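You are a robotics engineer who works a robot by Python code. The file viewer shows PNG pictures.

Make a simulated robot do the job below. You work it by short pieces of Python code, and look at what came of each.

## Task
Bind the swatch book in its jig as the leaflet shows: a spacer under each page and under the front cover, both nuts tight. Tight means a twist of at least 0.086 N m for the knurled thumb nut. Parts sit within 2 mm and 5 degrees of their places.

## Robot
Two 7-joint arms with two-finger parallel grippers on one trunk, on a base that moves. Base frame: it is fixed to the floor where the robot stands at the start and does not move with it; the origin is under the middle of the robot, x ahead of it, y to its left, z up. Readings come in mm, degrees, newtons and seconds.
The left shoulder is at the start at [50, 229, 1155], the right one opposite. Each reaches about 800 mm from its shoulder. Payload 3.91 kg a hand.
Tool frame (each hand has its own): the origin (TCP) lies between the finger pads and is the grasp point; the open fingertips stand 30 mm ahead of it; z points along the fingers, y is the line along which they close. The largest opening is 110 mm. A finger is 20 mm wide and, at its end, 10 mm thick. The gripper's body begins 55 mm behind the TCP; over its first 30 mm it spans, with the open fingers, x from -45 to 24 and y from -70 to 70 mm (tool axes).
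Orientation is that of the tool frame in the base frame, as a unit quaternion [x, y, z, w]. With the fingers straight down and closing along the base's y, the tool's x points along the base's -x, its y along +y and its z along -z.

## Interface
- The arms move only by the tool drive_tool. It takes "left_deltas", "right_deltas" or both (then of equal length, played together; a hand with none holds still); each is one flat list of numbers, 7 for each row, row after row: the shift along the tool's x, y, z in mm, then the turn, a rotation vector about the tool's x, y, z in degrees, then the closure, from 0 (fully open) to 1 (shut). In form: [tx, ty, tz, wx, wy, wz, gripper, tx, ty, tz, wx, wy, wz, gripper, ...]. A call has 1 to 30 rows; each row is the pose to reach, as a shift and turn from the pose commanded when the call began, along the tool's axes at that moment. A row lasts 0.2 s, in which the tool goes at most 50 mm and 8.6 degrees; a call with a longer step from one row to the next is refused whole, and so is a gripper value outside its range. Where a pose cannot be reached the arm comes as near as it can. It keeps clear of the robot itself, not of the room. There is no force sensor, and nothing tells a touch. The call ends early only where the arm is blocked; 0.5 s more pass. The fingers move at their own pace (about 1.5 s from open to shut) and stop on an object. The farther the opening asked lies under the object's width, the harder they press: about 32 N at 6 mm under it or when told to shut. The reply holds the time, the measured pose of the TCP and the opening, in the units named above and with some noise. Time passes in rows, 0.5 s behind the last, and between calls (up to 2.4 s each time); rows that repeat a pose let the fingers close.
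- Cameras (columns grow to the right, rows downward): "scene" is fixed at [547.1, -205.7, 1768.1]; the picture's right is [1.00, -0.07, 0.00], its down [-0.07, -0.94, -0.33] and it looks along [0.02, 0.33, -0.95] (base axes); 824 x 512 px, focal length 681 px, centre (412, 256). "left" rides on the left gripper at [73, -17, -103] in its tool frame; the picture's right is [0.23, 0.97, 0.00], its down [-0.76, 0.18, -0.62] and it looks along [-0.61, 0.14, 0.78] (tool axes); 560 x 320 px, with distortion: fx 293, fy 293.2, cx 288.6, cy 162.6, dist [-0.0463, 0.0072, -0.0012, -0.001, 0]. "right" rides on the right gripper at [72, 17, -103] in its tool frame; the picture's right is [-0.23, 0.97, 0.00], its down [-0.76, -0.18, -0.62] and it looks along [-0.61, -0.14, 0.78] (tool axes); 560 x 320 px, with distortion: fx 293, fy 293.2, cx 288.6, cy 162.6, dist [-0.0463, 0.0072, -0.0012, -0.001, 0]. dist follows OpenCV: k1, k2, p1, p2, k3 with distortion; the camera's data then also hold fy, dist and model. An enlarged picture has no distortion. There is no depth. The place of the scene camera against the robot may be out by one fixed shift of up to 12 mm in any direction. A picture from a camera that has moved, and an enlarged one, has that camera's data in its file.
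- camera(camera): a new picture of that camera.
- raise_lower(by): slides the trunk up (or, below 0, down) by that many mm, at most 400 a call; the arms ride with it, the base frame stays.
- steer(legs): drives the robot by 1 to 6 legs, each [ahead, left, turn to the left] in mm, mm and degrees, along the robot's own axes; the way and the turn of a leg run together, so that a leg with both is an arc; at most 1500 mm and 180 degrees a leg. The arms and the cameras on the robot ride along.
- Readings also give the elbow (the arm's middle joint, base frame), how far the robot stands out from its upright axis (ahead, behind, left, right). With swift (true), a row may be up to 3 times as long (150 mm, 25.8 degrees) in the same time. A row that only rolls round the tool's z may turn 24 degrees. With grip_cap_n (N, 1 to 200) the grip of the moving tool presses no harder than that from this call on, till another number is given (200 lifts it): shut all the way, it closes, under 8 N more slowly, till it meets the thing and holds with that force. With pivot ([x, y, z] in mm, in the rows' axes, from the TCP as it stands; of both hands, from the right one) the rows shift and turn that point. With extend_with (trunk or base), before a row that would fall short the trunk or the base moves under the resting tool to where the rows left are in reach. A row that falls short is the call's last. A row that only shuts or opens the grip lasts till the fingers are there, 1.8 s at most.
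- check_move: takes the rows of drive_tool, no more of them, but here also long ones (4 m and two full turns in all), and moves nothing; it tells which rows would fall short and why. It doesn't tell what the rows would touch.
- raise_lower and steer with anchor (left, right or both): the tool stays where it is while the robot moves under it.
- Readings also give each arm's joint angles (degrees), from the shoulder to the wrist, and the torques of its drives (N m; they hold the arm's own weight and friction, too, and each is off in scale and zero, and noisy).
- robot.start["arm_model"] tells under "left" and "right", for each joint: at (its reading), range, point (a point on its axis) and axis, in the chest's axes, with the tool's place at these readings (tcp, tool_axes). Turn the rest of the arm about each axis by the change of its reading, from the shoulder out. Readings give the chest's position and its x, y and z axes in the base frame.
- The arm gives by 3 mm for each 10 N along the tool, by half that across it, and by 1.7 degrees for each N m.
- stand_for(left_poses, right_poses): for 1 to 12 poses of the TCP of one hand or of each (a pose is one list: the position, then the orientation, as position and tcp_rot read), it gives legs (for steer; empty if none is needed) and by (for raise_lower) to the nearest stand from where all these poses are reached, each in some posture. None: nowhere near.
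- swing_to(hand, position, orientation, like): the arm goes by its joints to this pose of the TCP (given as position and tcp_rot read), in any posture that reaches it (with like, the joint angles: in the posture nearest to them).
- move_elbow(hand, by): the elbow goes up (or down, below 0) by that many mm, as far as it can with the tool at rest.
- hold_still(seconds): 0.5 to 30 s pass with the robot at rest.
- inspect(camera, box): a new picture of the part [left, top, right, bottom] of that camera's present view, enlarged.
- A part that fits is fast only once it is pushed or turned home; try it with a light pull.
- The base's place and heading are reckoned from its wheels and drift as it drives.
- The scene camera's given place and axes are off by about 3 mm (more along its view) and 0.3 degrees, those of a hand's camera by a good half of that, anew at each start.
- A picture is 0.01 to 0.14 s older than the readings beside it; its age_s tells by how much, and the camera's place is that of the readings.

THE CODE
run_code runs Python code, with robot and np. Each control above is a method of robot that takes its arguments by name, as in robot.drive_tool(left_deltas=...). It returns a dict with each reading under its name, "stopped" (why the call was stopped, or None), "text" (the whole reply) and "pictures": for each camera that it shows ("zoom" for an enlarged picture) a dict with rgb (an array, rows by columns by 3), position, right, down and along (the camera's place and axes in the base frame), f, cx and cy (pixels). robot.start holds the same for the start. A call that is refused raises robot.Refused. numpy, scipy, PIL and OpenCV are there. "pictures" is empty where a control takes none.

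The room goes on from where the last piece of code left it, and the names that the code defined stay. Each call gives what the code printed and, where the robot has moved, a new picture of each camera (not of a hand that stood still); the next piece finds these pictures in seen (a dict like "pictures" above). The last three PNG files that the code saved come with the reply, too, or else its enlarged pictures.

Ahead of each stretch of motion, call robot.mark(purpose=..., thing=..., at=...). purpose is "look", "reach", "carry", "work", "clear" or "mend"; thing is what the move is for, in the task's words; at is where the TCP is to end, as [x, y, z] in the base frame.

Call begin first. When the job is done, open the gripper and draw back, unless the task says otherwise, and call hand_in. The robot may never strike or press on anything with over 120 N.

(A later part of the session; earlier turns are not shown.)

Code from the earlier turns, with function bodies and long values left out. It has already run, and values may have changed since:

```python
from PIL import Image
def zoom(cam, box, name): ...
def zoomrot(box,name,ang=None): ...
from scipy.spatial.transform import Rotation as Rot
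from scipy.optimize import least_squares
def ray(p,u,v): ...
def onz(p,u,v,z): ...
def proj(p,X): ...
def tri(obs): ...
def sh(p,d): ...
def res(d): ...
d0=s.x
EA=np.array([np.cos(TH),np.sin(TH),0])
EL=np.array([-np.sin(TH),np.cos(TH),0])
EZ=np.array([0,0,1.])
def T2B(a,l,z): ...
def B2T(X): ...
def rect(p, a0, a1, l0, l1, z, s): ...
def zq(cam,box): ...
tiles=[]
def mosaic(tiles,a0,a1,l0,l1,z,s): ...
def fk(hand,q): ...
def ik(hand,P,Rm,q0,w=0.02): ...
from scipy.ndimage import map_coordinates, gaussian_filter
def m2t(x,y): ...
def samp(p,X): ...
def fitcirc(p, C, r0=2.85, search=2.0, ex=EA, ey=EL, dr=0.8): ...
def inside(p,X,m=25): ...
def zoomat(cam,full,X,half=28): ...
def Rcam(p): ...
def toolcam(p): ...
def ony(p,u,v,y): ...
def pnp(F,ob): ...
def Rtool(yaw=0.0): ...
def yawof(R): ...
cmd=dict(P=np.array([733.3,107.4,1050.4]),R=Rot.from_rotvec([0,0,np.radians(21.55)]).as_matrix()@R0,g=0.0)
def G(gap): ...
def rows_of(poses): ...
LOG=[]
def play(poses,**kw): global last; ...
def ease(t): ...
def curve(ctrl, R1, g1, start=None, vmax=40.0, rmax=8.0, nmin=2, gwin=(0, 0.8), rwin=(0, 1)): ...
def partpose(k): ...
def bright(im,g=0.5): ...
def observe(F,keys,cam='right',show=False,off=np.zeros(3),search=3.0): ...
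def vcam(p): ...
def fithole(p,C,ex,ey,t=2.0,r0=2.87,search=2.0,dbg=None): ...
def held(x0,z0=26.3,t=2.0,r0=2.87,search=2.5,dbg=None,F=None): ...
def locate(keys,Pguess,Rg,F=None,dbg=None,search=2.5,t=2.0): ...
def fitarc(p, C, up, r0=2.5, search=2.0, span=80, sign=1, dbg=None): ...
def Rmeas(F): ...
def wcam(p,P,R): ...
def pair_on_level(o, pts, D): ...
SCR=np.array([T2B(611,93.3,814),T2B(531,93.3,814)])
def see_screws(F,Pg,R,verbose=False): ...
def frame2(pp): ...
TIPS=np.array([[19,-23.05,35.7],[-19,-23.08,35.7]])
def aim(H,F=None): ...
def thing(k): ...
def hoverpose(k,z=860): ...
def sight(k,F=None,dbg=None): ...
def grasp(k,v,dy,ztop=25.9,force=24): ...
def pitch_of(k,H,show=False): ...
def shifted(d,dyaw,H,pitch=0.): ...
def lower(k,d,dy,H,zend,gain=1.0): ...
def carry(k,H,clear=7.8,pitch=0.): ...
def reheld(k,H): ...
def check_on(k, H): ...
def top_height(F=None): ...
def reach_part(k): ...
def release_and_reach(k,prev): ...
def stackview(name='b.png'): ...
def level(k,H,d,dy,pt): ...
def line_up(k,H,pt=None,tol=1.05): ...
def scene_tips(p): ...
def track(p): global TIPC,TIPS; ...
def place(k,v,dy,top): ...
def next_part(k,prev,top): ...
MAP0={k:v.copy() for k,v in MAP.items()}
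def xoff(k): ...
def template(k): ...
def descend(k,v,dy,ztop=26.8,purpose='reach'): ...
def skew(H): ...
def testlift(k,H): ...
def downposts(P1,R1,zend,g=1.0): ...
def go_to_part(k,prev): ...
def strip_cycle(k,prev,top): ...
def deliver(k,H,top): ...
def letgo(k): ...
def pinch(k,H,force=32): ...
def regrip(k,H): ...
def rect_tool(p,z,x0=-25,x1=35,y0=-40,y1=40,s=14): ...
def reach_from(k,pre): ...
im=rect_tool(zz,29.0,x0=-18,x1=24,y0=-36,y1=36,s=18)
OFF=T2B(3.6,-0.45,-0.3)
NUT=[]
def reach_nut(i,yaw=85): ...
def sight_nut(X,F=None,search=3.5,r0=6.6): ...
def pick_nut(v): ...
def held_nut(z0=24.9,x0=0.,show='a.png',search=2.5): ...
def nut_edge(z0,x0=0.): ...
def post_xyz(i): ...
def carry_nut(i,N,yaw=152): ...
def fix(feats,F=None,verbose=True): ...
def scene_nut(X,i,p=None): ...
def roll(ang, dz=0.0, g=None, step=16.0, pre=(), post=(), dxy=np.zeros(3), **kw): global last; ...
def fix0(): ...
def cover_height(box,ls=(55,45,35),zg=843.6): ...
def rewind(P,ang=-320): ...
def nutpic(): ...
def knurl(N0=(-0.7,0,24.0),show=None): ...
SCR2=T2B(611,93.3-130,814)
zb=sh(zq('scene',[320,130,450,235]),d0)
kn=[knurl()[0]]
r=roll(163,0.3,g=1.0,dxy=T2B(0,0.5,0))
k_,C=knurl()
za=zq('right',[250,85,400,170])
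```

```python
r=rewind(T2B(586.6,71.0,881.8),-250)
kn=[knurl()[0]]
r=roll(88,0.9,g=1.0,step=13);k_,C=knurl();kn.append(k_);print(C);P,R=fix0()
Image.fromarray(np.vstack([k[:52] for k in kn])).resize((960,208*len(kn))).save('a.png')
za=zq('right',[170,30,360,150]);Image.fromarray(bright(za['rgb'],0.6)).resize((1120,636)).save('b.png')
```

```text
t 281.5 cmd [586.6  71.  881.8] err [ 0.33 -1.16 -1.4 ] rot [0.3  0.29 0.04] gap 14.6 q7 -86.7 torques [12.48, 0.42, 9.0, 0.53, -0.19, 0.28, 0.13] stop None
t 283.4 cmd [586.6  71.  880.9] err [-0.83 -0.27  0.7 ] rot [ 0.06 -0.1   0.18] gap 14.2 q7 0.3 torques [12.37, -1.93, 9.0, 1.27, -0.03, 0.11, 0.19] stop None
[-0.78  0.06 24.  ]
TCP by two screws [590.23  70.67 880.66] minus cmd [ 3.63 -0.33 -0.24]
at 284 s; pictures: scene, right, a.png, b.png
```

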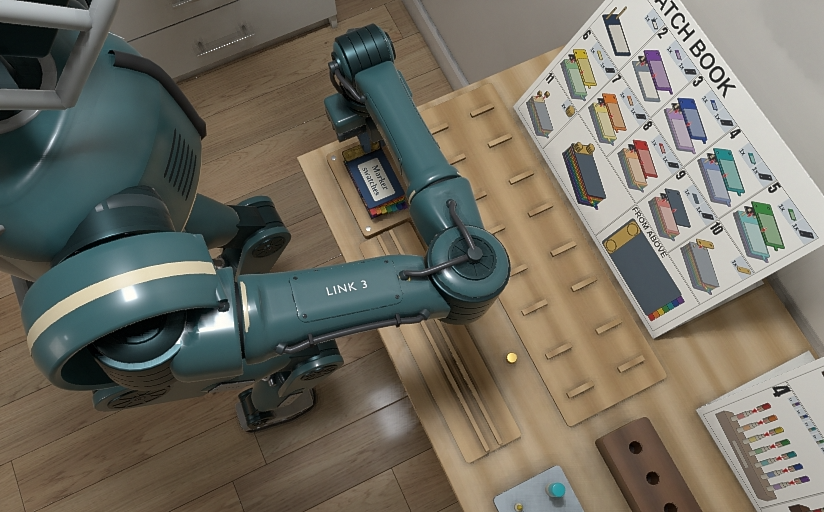

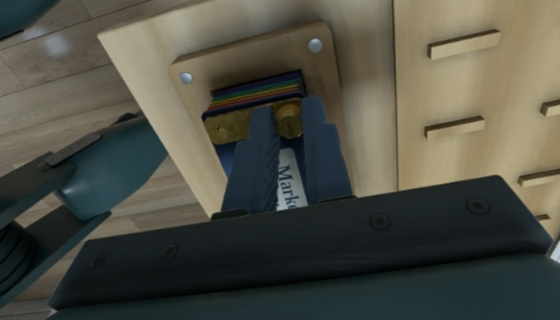

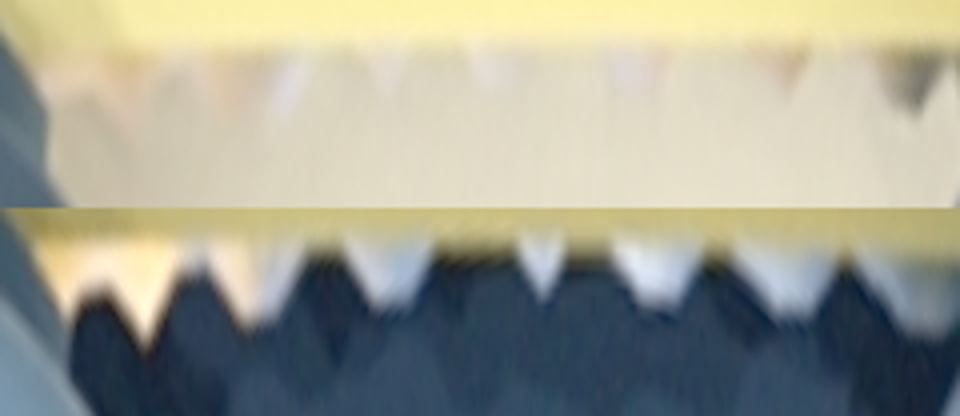

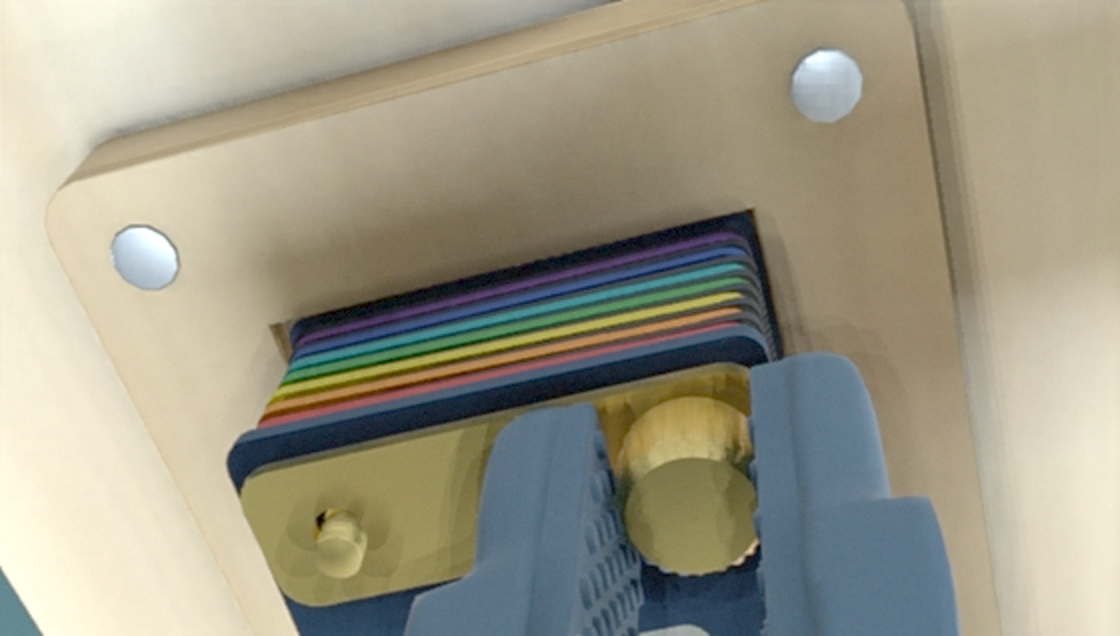

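```python
robot.mark(purpose='work',thing='thumb nut',at=cmd['P'].tolist())
kn=[knurl()[0]]
r=roll(24,0.3,g=1.0,step=8,pre=(1.0,),grip_cap_n=30);k_,C=knurl();kn.append(k_);print(C)
Image.fromarray(np.vstack([k[:52] for k in kn])).resize((960,208*len(kn))).save('a.png')
za=zq('right',[190,30,400,160]);Image.fromarray(bright(za['rgb'],0.6)).resize((1120,636)).save('b.png')
```

```text
t 285.9 cmd [586.6  71.  880.6] err [-0.7  -0.21  0.9 ] rot [-0.06 -0.15  0.32] gap 13.9 q7 23.8 torques [11.31, -1.47, 7.91, 1.34, -0.16, 0.04, 0.21] stop None
[-0.74  0.03 24.  ]
at 286 s; pictures: scene, right, a.png, b.png
```

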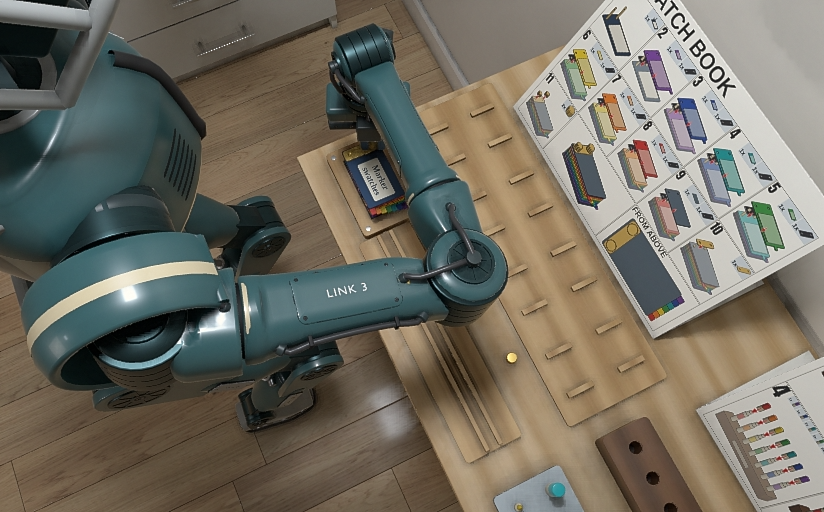

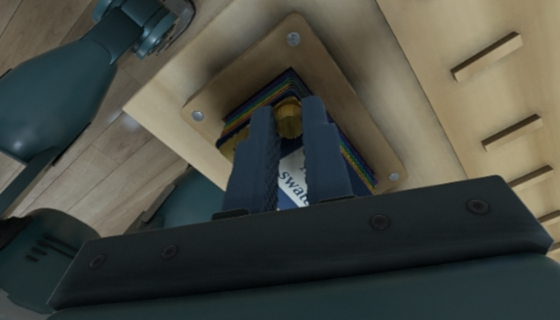

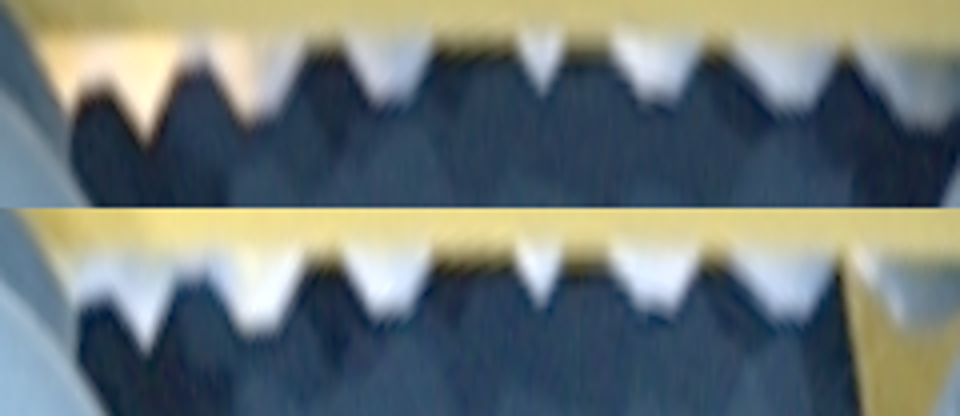

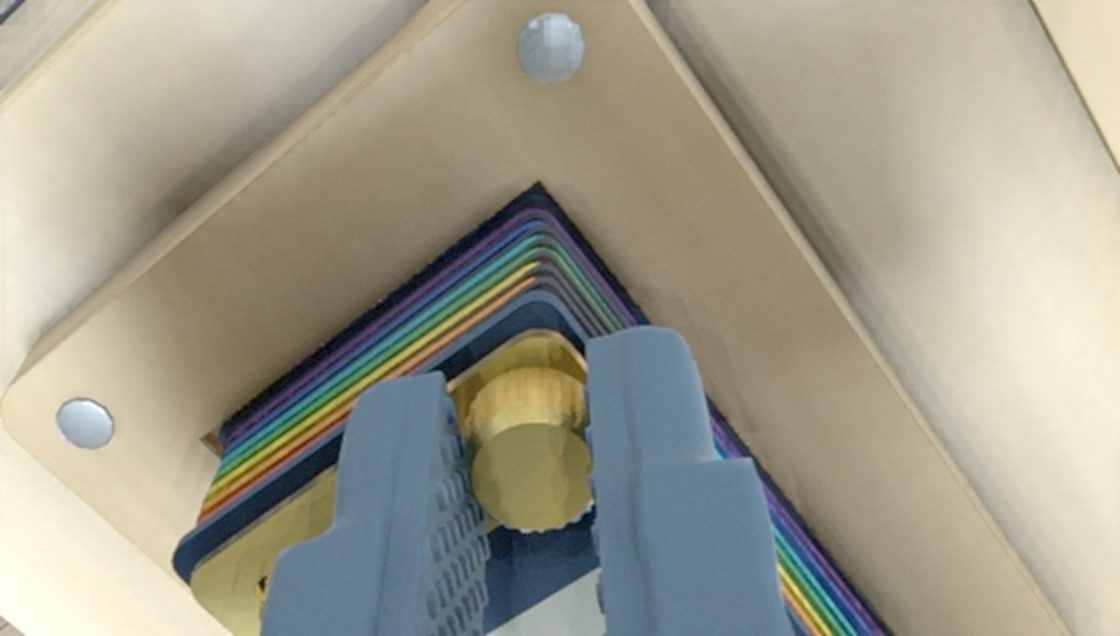

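```python
ts=[robot.hold_still(seconds=0.5)['right_joint torques'][6] for i in range(3)];print(ts)
idle=[r_['right_joint torques'][6] for c_,r_ in LOG if r_['time_s']<213];print(np.mean(idle),np.std(idle))
zb=sh(zq('scene',[320,130,450,235]),d0);Image.fromarray(bright(zb['rgb'],0.6)).save('b.png')
Image.fromarray(bright(rect(zb,520,620,-55,105,843.6,7),0.6)).save('c.png')
```

```text
[0.16, 0.14, 0.13]
0.08243697478991598 0.030622844950541593
at 287 s; pictures: scene, b.png, c.png
```

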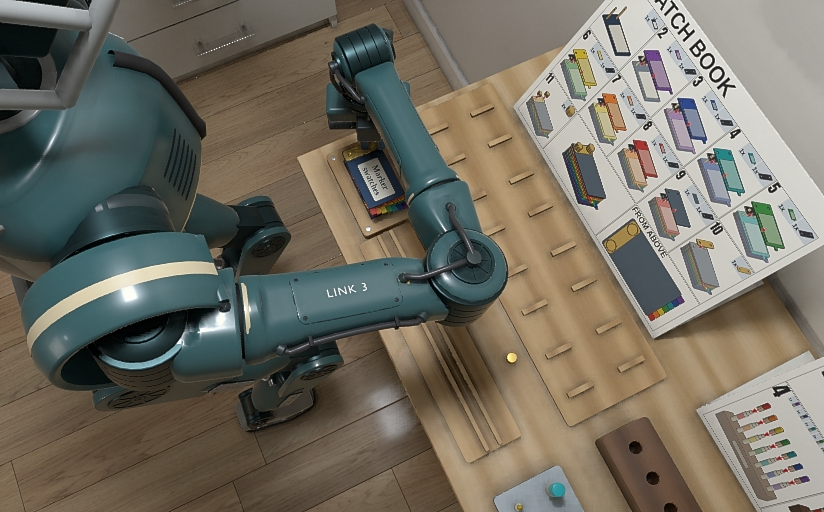

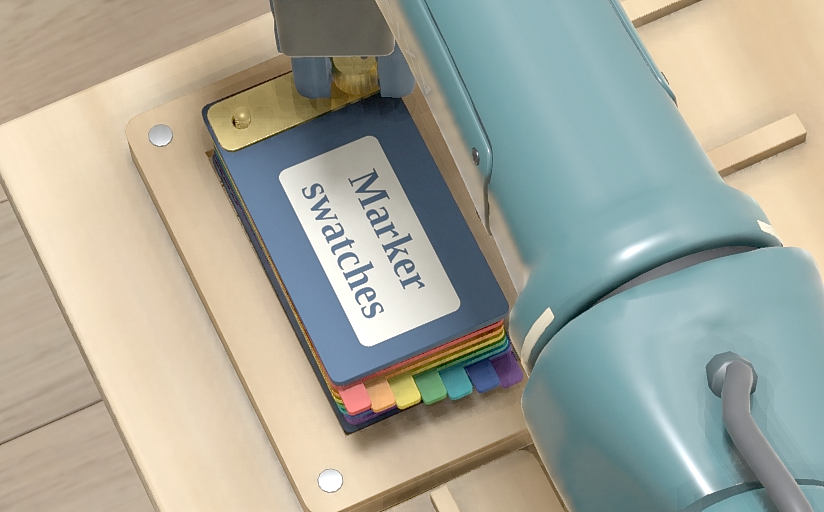

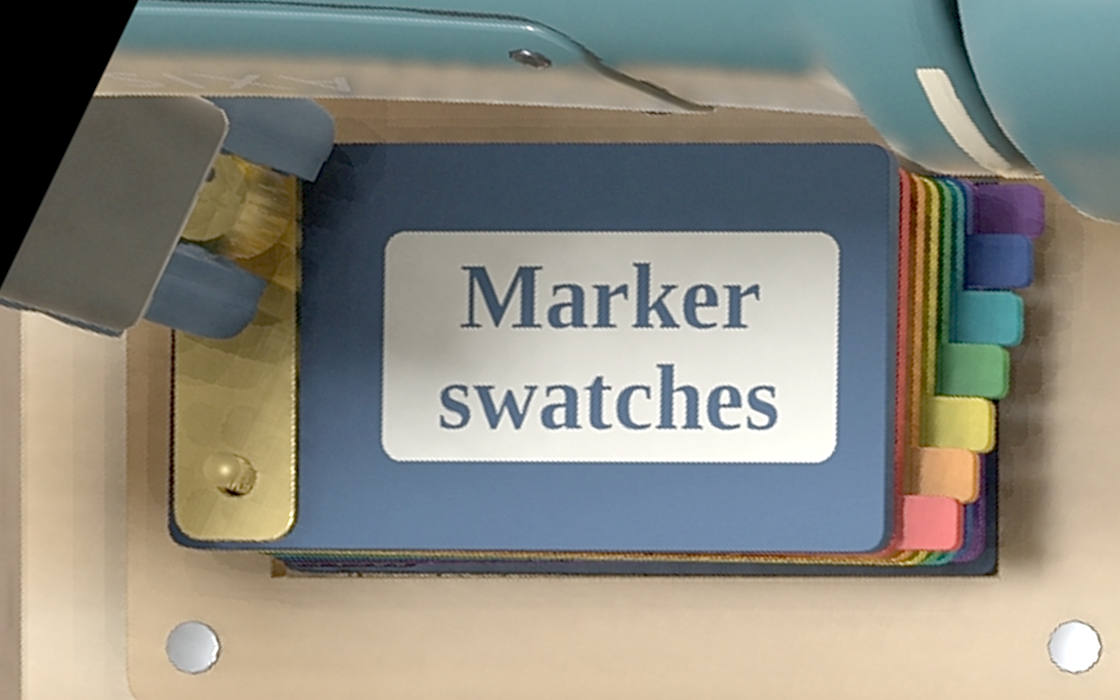

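```python
robot.mark(purpose='work',thing='thumb nut',at=cmd['P'].tolist())
r=play([(cmd['P'].copy(),cmd['R'].copy(),G(23))]);print(r['right_joint torques'])
N2=held_nut(24.0,search=3)
P,R=fix([('screw',SCR[0]),('screw',SCR[1]),('screw',SCR2)]);print('nut top',B2T(P+R@N2))
zb=sh(zq('scene',[320,130,450,235]),d0)
Image.fromarray(bright(rect(zb,520,620,-55,105,843.6,7),0.6)).save('c.png')
za=zq('right',[200,50,420,200]);Image.fromarray(bright(za['rgb'],0.55)).resize((1120,636),Image.BICUBIC).save('b.png')
```

```text
t 288.0 cmd [586.6  71.  880.6] err [0.71 0.09 0.1 ] rot [-0.06 -0.15  0.24] gap 23.0 stop None
[12.45, -1.59, 8.65, 1.79, -0.11, 0.0, 0.07]
nut top in tool [-1.38 -0.16 24.  ] r 6.683 e 0.024 by size [-0.23  0.1  22.09]
  screw [-0.33  0.06  0.  ] 3.86 0.028
  screw [-0.82 -0.09  0.  ] 3.79 0.062
  screw [-0.12 -0.38  0.  ] 3.84 0.044
TCP [590.53  70.53 879.78] minus cmd [ 3.93 -0.47 -0.82] minus reading [ 0.19 -0.19 -0.71] res 1.8 yaw -24.7
nut top [590.56  70.23 857.69]
at 288 s; pictures: scene, right, a.png, c.png, b.png
```

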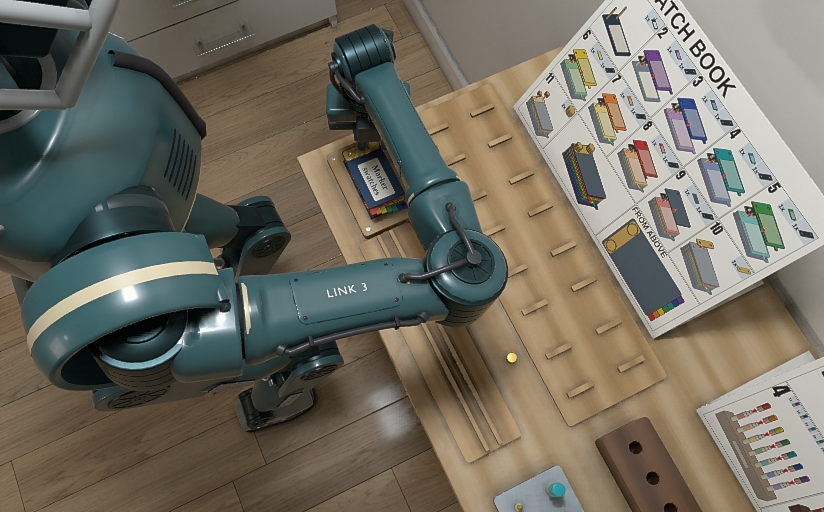

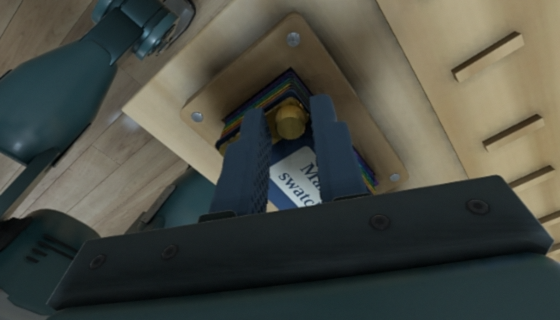

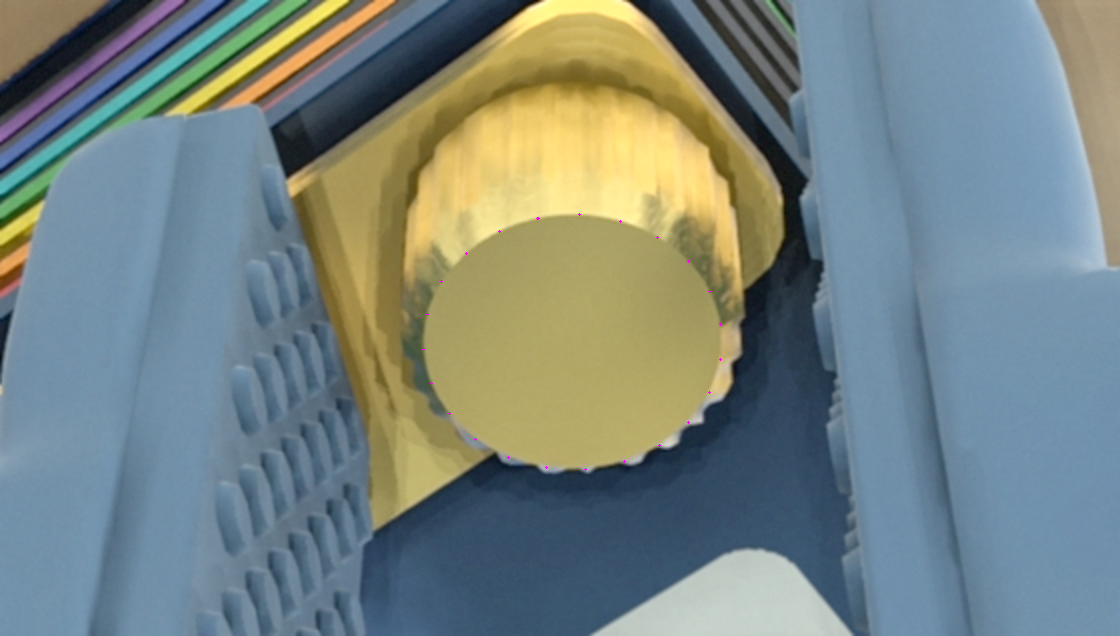

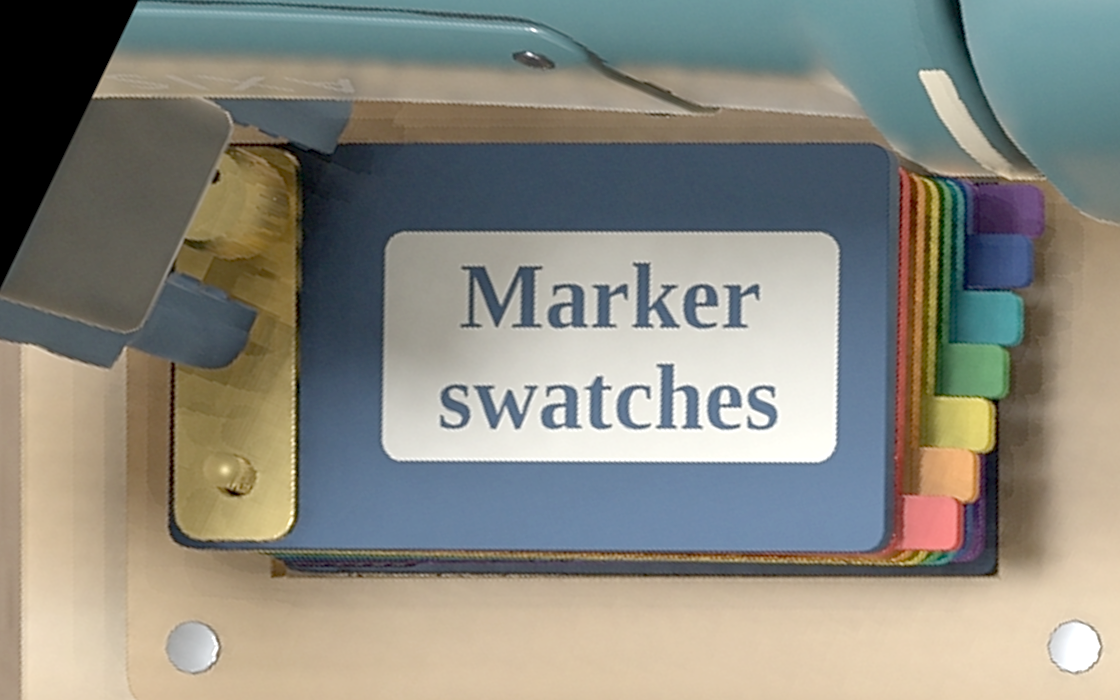

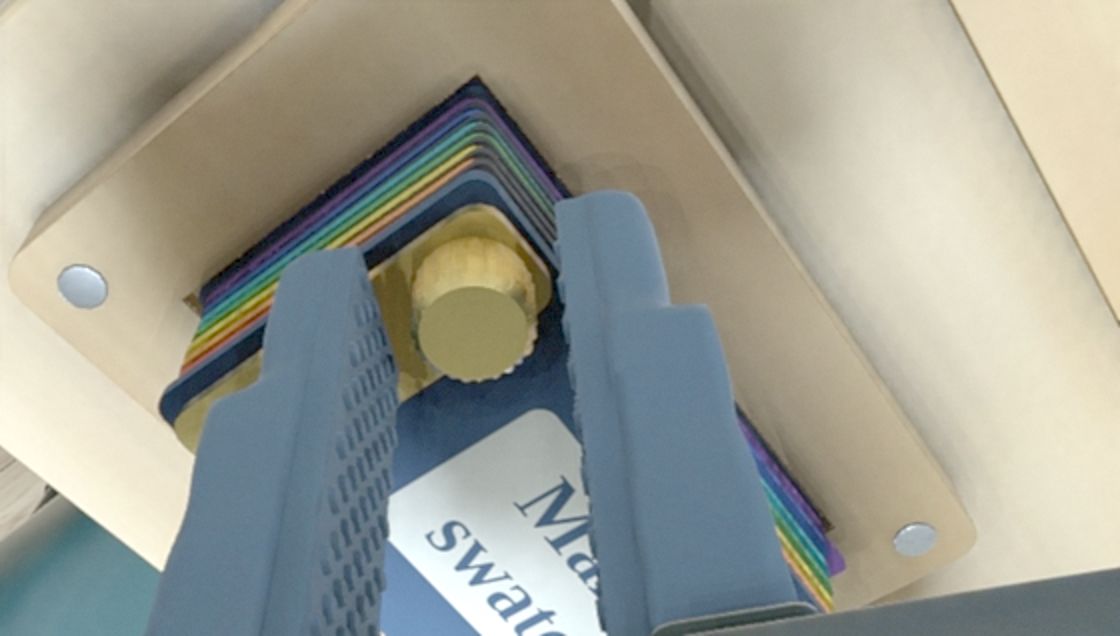

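```python
def fan():
    z=sh(zq('scene',[345,150,425,215]),d0);out=[]
    for lc in (49.5,-17):
        ls=lc+np.arange(-3,5.5,0.02);X=np.linspace(562,578,17)[None,:,None]*EA+ls[:,None,None]*EL+843.6*EZ
        pr=gaussian_filter(samp(z,X).mean((1,2)),4);out.append(ls[np.abs(np.gradient(pr)).argmax()])
    print('label ends',np.round(out,2),'length',round(out[0]-out[1],2));return out
fan()
robot.mark(purpose='work',thing='thumb nut',at=cmd['P'].tolist())
play([(cmd['P']+[0,0,0.6],cmd['R'].copy(),G(21)),(cmd['P']+[0,0,0.6],cmd['R'].copy(),1.0)],grip_cap_n=30)
kn=[knurl()[0]]
for i in range(2):
    r=roll(25,0.3,g=1.0,step=12.5);kn.append(knurl()[0]);fan()
    if r['right_joint torques'][6]>0.3: break
Image.fromarray(np.vstack([k[:52] for k in kn])).resize((960,208*len(kn))).save('a.png')
```

```text
label ends [ 50.18 -14.6 ] length 64.78
t 288.8 cmd [586.6  71.  881.2] err [0.41 0.96 0.5 ] rot [-0.06 -0.15  0.24] gap 14.0 stop None
t 290.0 cmd [586.6  71.  880.9] err [0.6  0.89 0.7 ] rot [-0.11 -0.02  0.41] gap 13.9 q7 48.4 torques [12.03, -1.27, 8.85, 1.6, -0.03, 0.06, 0.27] stop None
label ends [ 50.26 -14.46] length 64.72
t 291.3 cmd [586.6  71.  880.6] err [0.43 0.74 0.9 ] rot [-0.12 -0.11  0.12] gap 14.1 q7 73.0 torques [11.58, -1.95, 8.06, 1.4, -0.13, 0.03, 0.16] stop None
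label ends [ 50.28 -14.4 ] length 64.68
at 291 s; pictures: scene, right, a.png
```

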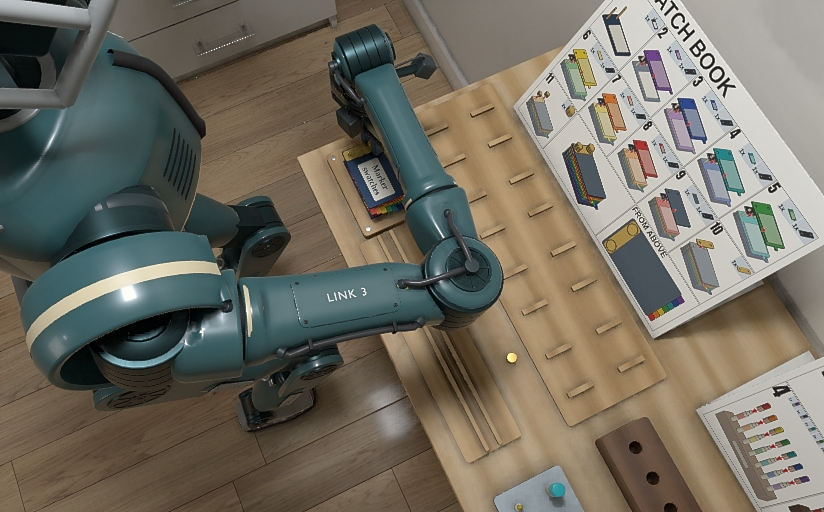

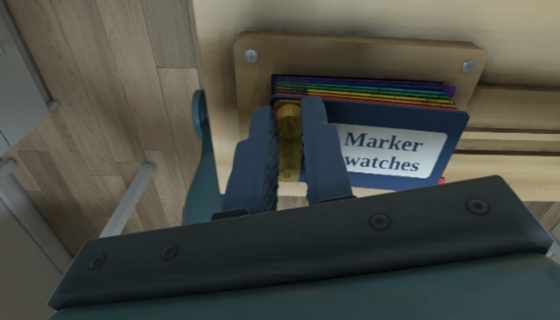

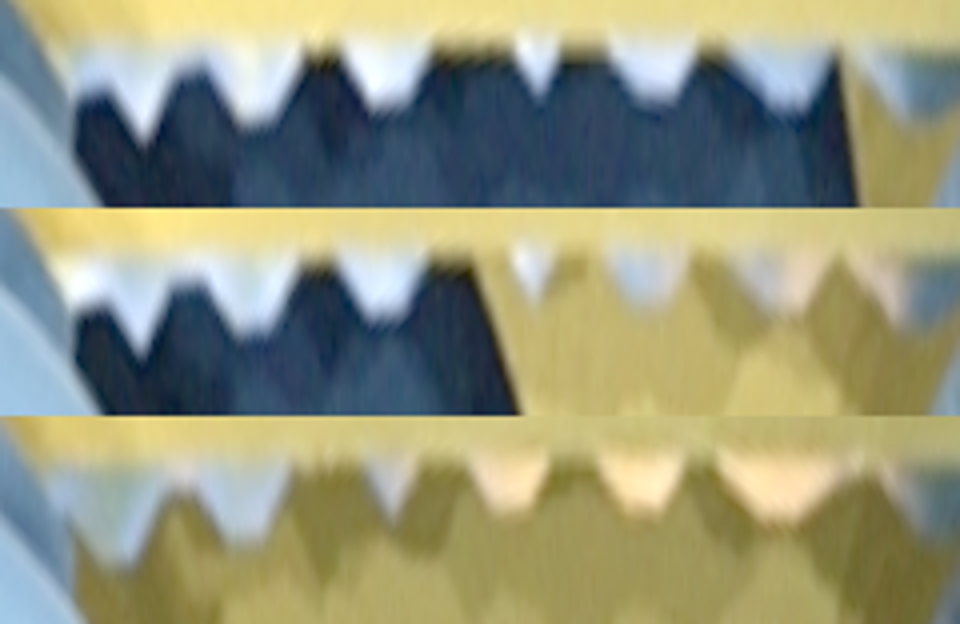

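```python
za=zq('right',[255,55,480,183]);Image.fromarray(bright(za['rgb'],0.55)).resize((1680,954),Image.BICUBIC).save('a.png')
zb_=zq('right',[258,62,356,118]);Image.fromarray(bright(zb_['rgb'],0.55)).resize((1120,636),Image.BICUBIC).save('b.png')
zc_=zq('right',[390,68,488,124]);Image.fromarray(bright(zc_['rgb'],0.55)).resize((1120,636),Image.BICUBIC).save('c.png')
```

```text
at 291 s; pictures: a.png, b.png, c.png
```

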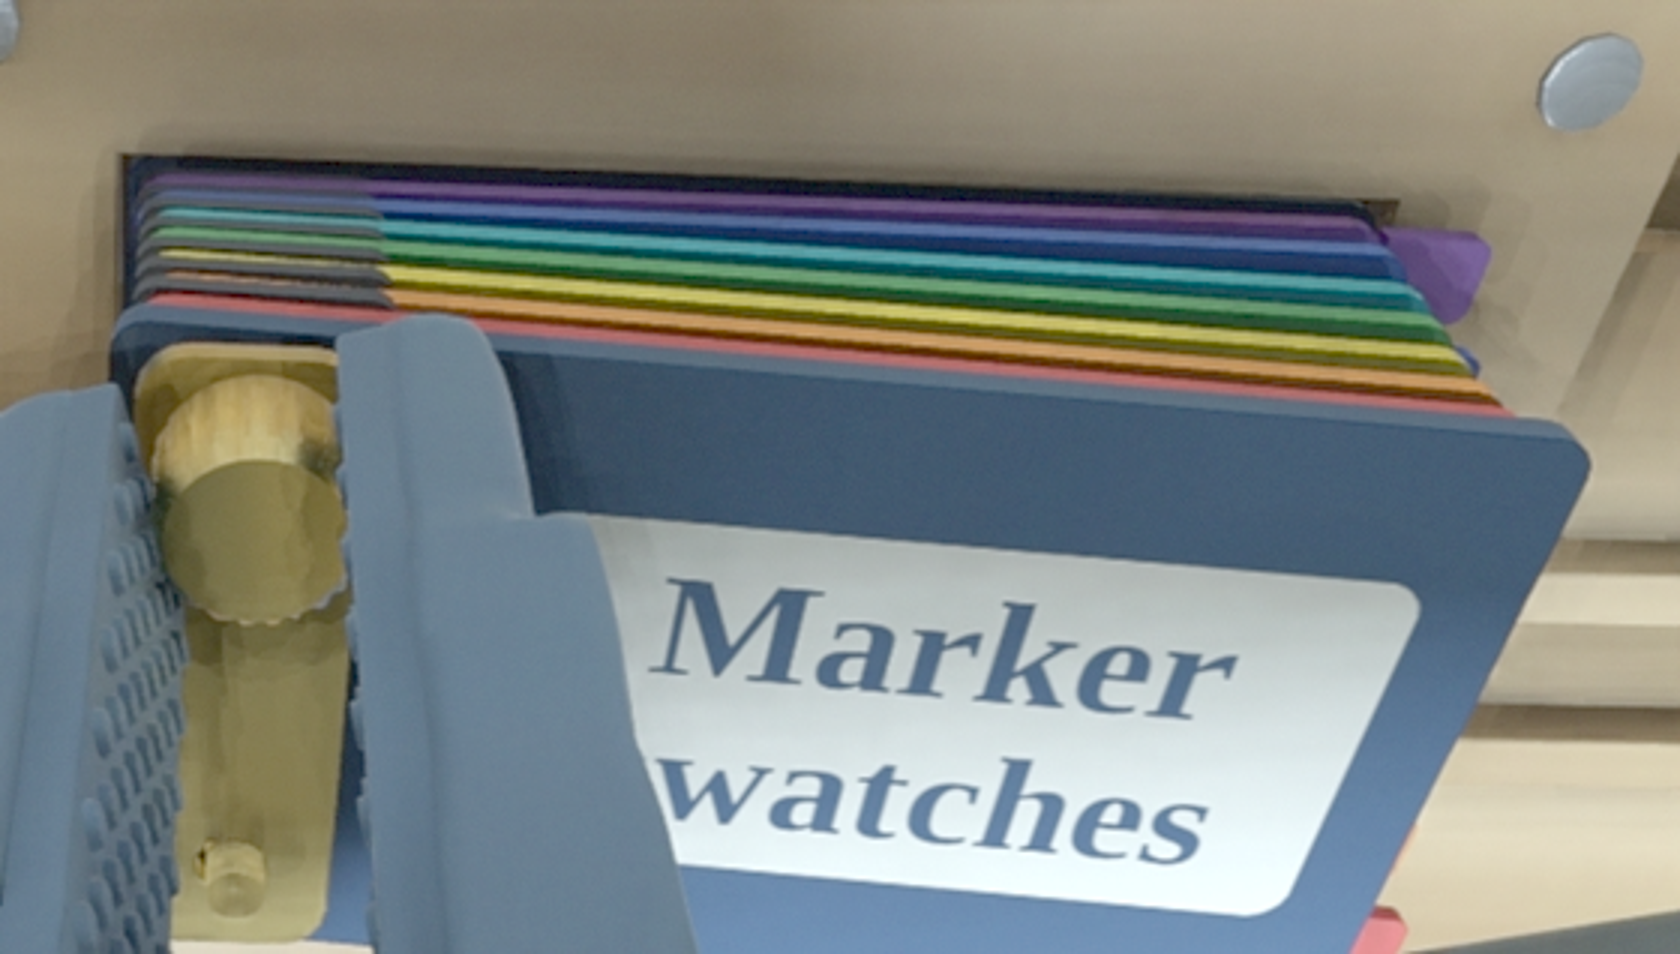

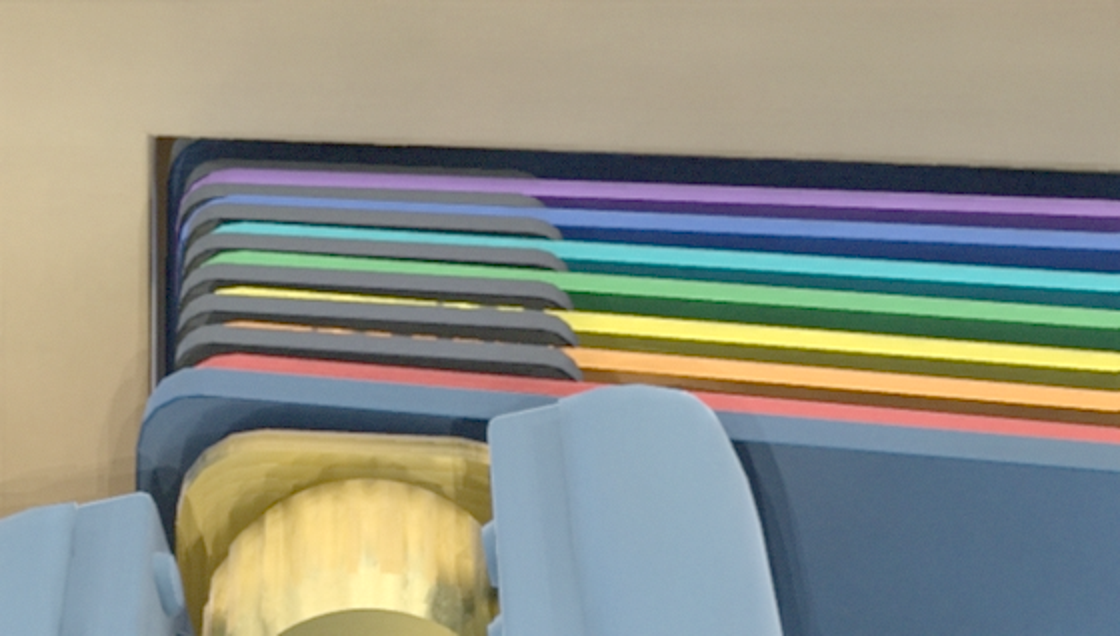

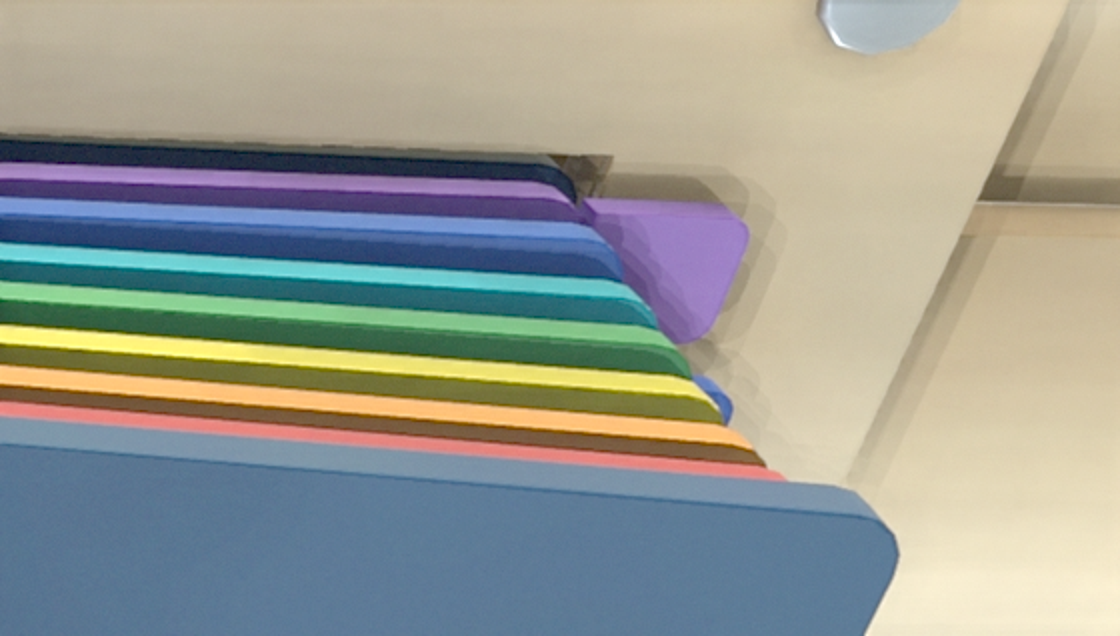

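```python
def cover_template(xr=(-90,-18),yr=(-19,19),s=0.3):
    a,b=B2T(MAP0['cover']);c=(a+b)/2;yw=np.degrees(np.arctan2((a-b)[1],(a-b)[0]))
    g=np.stack(np.meshgrid(np.arange(*xr,s),np.arange(*yr,s),indexing='ij'),-1);R=Rtool(yw)
    X=T2B(c[0],c[1],813)+g[...,:1]*R[:,0]+g[...,1:]*R[:,1];num=0;den=0
    for p in tiles:
        uv=proj(p,X.reshape(-1,3));w=((uv>4).all(1)&(uv[:,0]<820)&(uv[:,1]<508)).reshape(X.shape[:2])
        if w.any(): num=num+samp(p,X).mean(-1)*w;den=den+w
    return g,num/den
def hp(a): a=np.log(a+10);a=gaussian_filter(a,1.0)-gaussian_filter(a,10);return (a-a.mean())/a.std()
def cover_pose(views,x0=None):
    T=[cover_template(xr) for _,xr in views];T=[(g,hp(t)) for g,t in T]
    def pose(x): return T2B(571+x[0],70+x[1],843.6+x[2]),Rtool(x[3])@Rot.from_rotvec(np.radians([x[5],-x[4],0])).as_matrix()
    def f(x):
        c,R=pose(x);return np.concatenate([(hp(samp(p,c+g[...,:1]*R[:,0]+g[...,1:]*R[:,1]).mean(-1))-t).ravel() for (p,_),(g,t) in zip(views,T)])
    best=None
    for st in ([x0] if x0 is not None else [[0,0,0,-0.5,p,0] for p in (0,2,3,4,5)]):
        s=least_squares(f,np.array(st,float)+1e-3,x_scale=1.0,jac='3-point',diff_step=None,max_nfev=40)
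        if best is None or s.cost<best.cost: best=s
    c,R=pose(best.x)
    print('holes at',B2T(c),'yaw',best.x[3].round(2),'tail up',best.x[4].round(2),'roll',best.x[5].round(2),'middle',B2T(c-42*R[:,0]),'rms',np.sqrt(np.mean(best.fun**2)).round(2));return best.x
P,R=fix([('screw',SCR[0]),('screw',SCR2)])
hv=wcam(zq('right',[325,110,465,190]),P,R)
sv=sh(zq('scene',[345,150,425,215]),d0);sv=sh(sv,T2B(0.1,0.25,0))
cover_pose([(hv,(-90,-32)),(sv,(-90,-18))]);cover_pose([(sv,(-90,-18))]);cover_pose([(hv,(-90,-32))]);
```

```text
screw [-0.12  1.02  0.  ] 3.81 0.036
  screw [-0.55  0.72  0.  ] 3.81 0.042
TCP [590.9   70.3  880.53] minus cmd [ 4.3  -0.7  -0.07] minus reading [ 0.23 -0.98 -0.32] res 2.3 yaw -74.8
holes at [570.79  70.47 843.21] yaw -0.85 tail up 4.75 roll 0.31 middle [570.18  28.62 846.69] rms 0.19
holes at [570.8   70.67 842.99] yaw -0.73 tail up 4.47 roll 0.34 middle [570.28  28.8  846.26] rms 0.09
holes at [570.82  70.55 843.15] yaw -0.88 tail up 4.87 roll 0.27 middle [570.18  28.7  846.72] rms 0.23
at 291 s; pictures: 945_zoom.png, 946_zoom.png, 947_zoom.png
```

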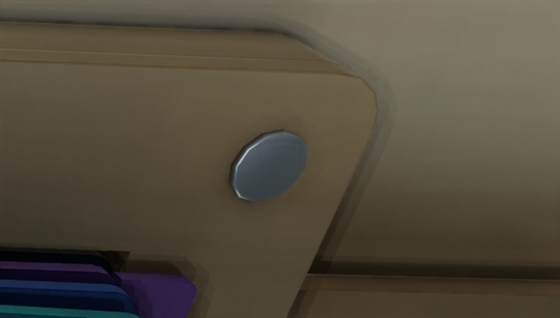

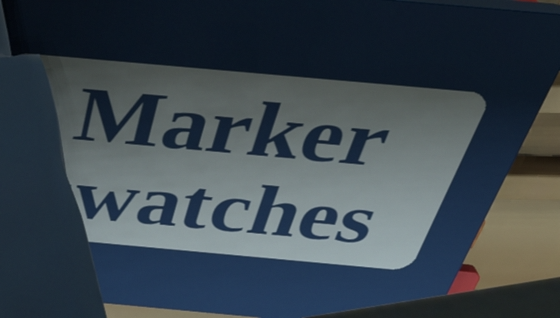

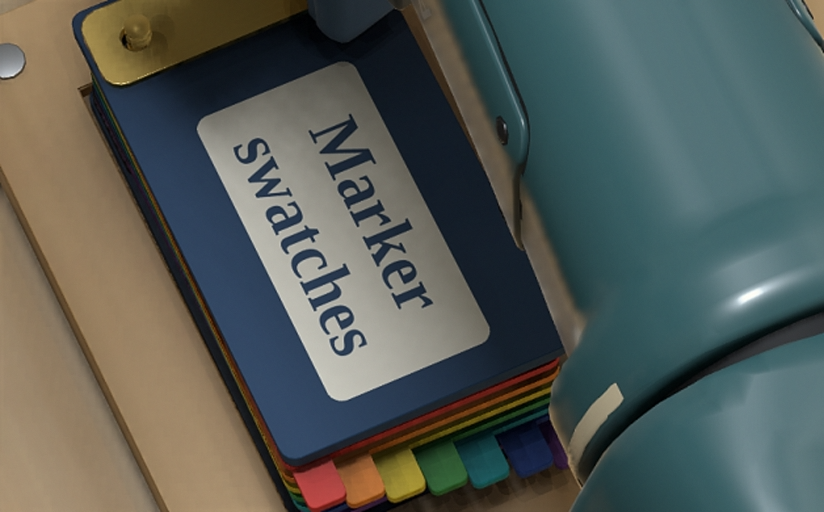

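```python
import os,glob
fs=sorted(glob.glob('*_zoom.png'),key=lambda s:int(s.split('_')[0]));print(len(fs),fs[-3:])
im=Image.open(fs[-1]);print(im.size,im.info)
```

```text
0 []
Traceback (most recent call last):
  File "code107", line 3, in <module>
    im=Image.open(fs[-1]);print(im.size,im.info)
                  ~~^^^^
IndexError: list index out of range
at 291 s; pictures: none, as the robot has not moved
```

```python
print(os.getcwd());l=sorted(os.listdir('.'));print(len(l),l[:20])
for d_ in l:
    if os.path.isdir(d_): print(d_,len(os.listdir(d_)),sorted(os.listdir(d_))[:6])
```

```text
/workdir/runs/start0
10 ['.link', '.mark', '.new', '.shown', 'a.png', 'b.png', 'c.png', 'now.json', 'pics', 'printed.txt']
.link 2245 ['answer0', 'answer1', 'answer10', 'answer100', 'answer1000', 'answer1001']
.shown 400 ['001_0.jpg', '001_0.png', '001_1.jpg', '001_1.png', '001_2.jpg', '001_2.png']
pics 1890 ['000_left.json', '000_left.png', '000_right.json', '000_right.png', '000_scene.json', '000_scene.png']
at 291 s; pictures: none, as the robot has not moved
```

```python
import json
fs=sorted(glob.glob('pics/*.png'),key=lambda s:int(os.path.basename(s).split('_')[0]))
def load(f):
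    j=json.load(open(f[:-4]+'.json'));p={k:(np.array(v) if isinstance(v,list) else v) for k,v in j.items()};p['rgb']=np.array(Image.open(f).convert('RGB'));return p
print(json.load(open(fs[-1][:-4]+'.json')))
cand=[]
for f in fs:
    n=int(os.path.basename(f).split('_')[0])
    if n<660 or 'zoom' not in f: continue
    j=json.load(open(f[:-4]+'.json'))
    if abs(j['position'][2]-1768.1)<1:
        p=sh(load(f),d0)
        if all(inside(p,T2B(a,l,843.6),2) for a in (552,590) for l in (52,-20)): cand.append((n,p))
print([n for n,_ in cand])
for n,p in cand[:7]:
    print(n,end=' ');cover_pose([(sh(p,T2B(0.1,0.25,0)),(-90,-18))])
```

```text
{'position': [547.1, -205.7, 1768.1], 'right': [0.9976, -0.0694, 0.0], 'down': [-0.0656, -0.9428, -0.3268], 'along': [0.0227, 0.326, -0.9451], 'f': 5367.7, 'cx': 624.7, 'cy': 835.0, 'age_s': 0.048}
[663, 697, 711, 753, 854, 881, 887, 918, 927, 930, 935, 938, 947]
663 holes at [571.5   72.74 844.  ] yaw 1.62 tail up -7.5 roll 5.39 middle [572.42  31.11 838.52] rms 1.22
697 holes at [571.95  72.51 842.87] yaw 0.3 tail up -3.27 roll 0.77 middle [572.15  30.58 840.47] rms 0.41
711 holes at [570.16  69.47 845.28] yaw 0.41 tail up 0.24 roll -0.38 middle [570.47  27.47 845.46] rms 0.03
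753 holes at [571.37  69.59 845.05] yaw -0.33 tail up 0.51 roll -0.5 middle [571.13  27.59 845.42] rms 0.03
854 holes at [570.23  70.61 843.53] yaw -0.65 tail up 0.04 roll -0.09 middle [569.75  28.62 843.56] rms 0.35
881 holes at [570.96  70.77 843.32] yaw -1.06 tail up 0.94 roll 0.43 middle [570.19  28.79 844.01] rms 0.35
887 holes at [570.87  70.75 843.43] yaw -1.14 tail up 0.99 roll 0.26 middle [570.04  28.76 844.16] rms 0.35
at 291 s; pictures: none, as the robot has not moved
```

```python
for f in fs:
    n=int(os.path.basename(f).split('_')[0])
    if 730<=n<=750:
        j=json.load(open(f[:-4]+'.json'));print(f,j['position'],j['f'],j['cx'],j['cy'])
```

```text
pics/730_right.png [488.9, 347.1, 987.3] 293.0 288.6 162.6
pics/731_zoom.png [488.9, 347.1, 987.3] 1600.9 -61.8 858.8
pics/732_zoom.png [488.9, 347.1, 987.3] 1622.6 680.7 698.4
pics/734_zoom.png [490.8, 347.5, 980.4] 706.8 275.9 348.5
pics/735_right.png [490.8, 347.5, 980.4] 293.0 288.6 162.6
pics/736_zoom.png [490.8, 347.5, 980.4] 1603.3 -56.4 843.0
pics/737_zoom.png [490.8, 347.5, 980.4] 1625.0 709.3 671.2
pics/739_zoom.png [490.2, 347.7, 977.1] 706.8 275.9 348.5
pics/740_right.png [490.2, 347.7, 977.1] 293.0 288.6 162.6
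pics/740_scene.png [547.1, -205.7, 1768.1] 681.4 412.0 256.0
pics/740_left.png [397.1, 465.3, 1164.5] 293.0 288.6 162.6
pics/741_zoom.png [490.2, 347.7, 977.1] 1130.3 266.5 335.7
pics/742_right.png [490.2, 347.7, 977.1] 293.0 288.6 162.6
pics/743_zoom.png [490.2, 347.7, 977.1] 1603.3 -67.6 837.4
pics/744_zoom.png [490.2, 347.7, 977.1] 1627.4 710.0 660.7
pics/745_right.png [490.2, 347.7, 977.1] 293.0 288.6 162.6
pics/746_zoom.png [490.2, 347.7, 977.1] 1652.3 61.5 417.4
pics/747_zoom.png [490.2, 347.7, 977.1] 1660.0 476.9 332.7
pics/749_right.png [490.2, 347.7, 977.1] 293.0 288.6 162.6
pics/749_scene.png [547.1, -205.7, 1768.1] 681.4 412.0 256.0
pics/749_left.png [397.1, 465.3, 1164.5] 293.0 288.6 162.6
at 291 s; pictures: none, as the robot has not moved
```

```python
import inspect as _insp
print(cmd, B2T(cmd['P']) if callable(B2T) else None)
print(NUT, SCR, TIPS)
```

```text
{'P': array([519.27, 281.96, 880.6 ]), 'R': array([[ 0.8,  0.6, -0. ],
       [ 0.6, -0.8,  0. ],
       [-0. ,  0. , -1. ]]), 'g': 1.0} [586.6  71.  880.6]
[array([674.99,   5.81, 811.  ]), array([698.39, -45.37, 811.  ])] [[533.75 311.67 814.  ]
 [459.37 282.22 814.  ]] [[ 19.27 -23.29  35.7 ]
 [-18.67 -23.16  35.7 ]]
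at 291 s; pictures: none, as the robot has not moved
```

```python
p=robot.camera(camera='scene')['pictures']['scene']
Image.fromarray(p['rgb']).save('a.png')
z=robot.camera(camera='right')['pictures']['right']
Image.fromarray(z['rgb']).save('c.png')
stackview()
```

```text
at 291 s; pictures: a.png, c.png, b.png
```

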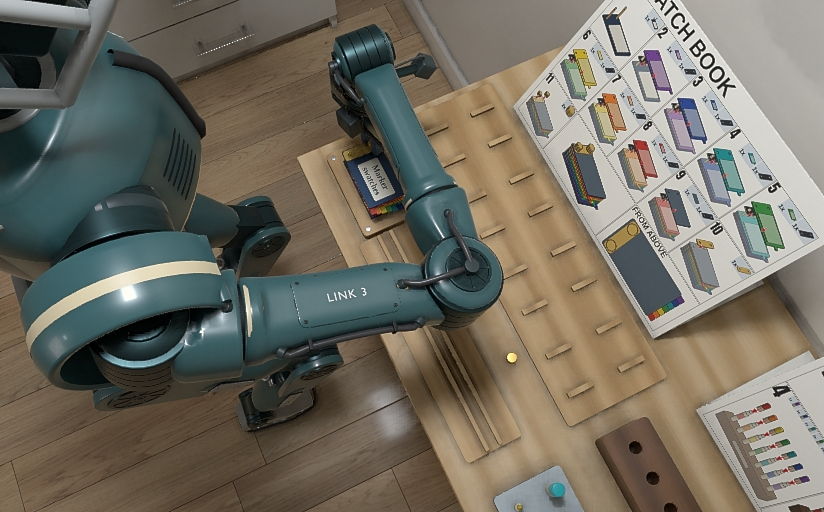

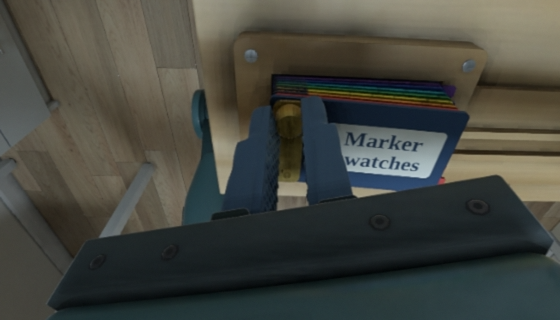

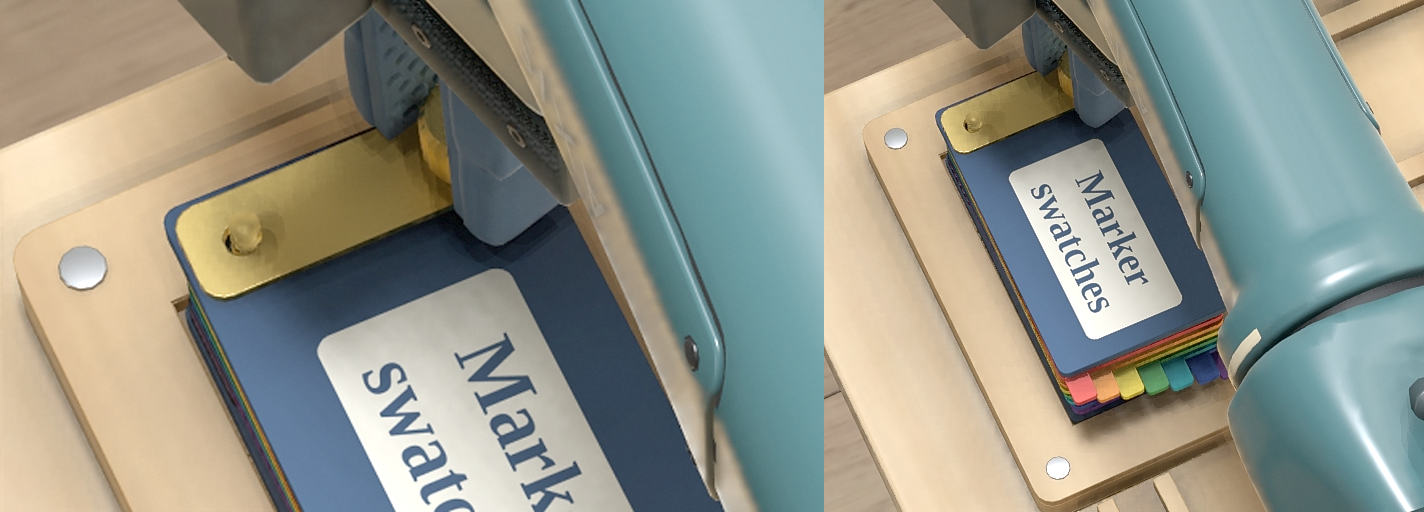

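```python
P0=cmd['P'].copy();R0=cmd['R'].copy();tgt=NUT[1]+[0,0,46]-OFF
top=np.array([P0[0],P0[1],940.]);top2=np.array([tgt[0],tgt[1],915.])
ps=[(P0,R0,G(23))]+curve([top,top,top2,tgt],Rtool(85),G(32),start=(P0,R0,G(23)),vmax=40,rmax=12,rwin=(0.2,1),gwin=(0.3,0.85))
print(len(ps))
for P,R,g in ps[:12]: print(B2T(P),round(yawof(R),1))
print(robot.check_move(right_deltas=rows_of(ps))['text'][:400])
```

```text
26
[586.6  71.  880.6] -75.0
[586.6   71.   882.55] -75.0
[586.61  70.94 888.19] -75.0
[586.68  70.32 897.17] -75.0
[587.1   66.64 908.55] -75.0
[588.35  55.73 918.14] -75.0
[590.22  39.49 923.29] -73.8
[592.4   20.51 925.67] -70.5
[594.79  -0.37 926.4 ] -65.3
[597.35 -22.7  926.01] -58.4
[600.04 -46.11 924.77] -50.0
[602.81 -70.27 922.82] -40.4
every row is in reach
at 291 s; pictures: scene
```

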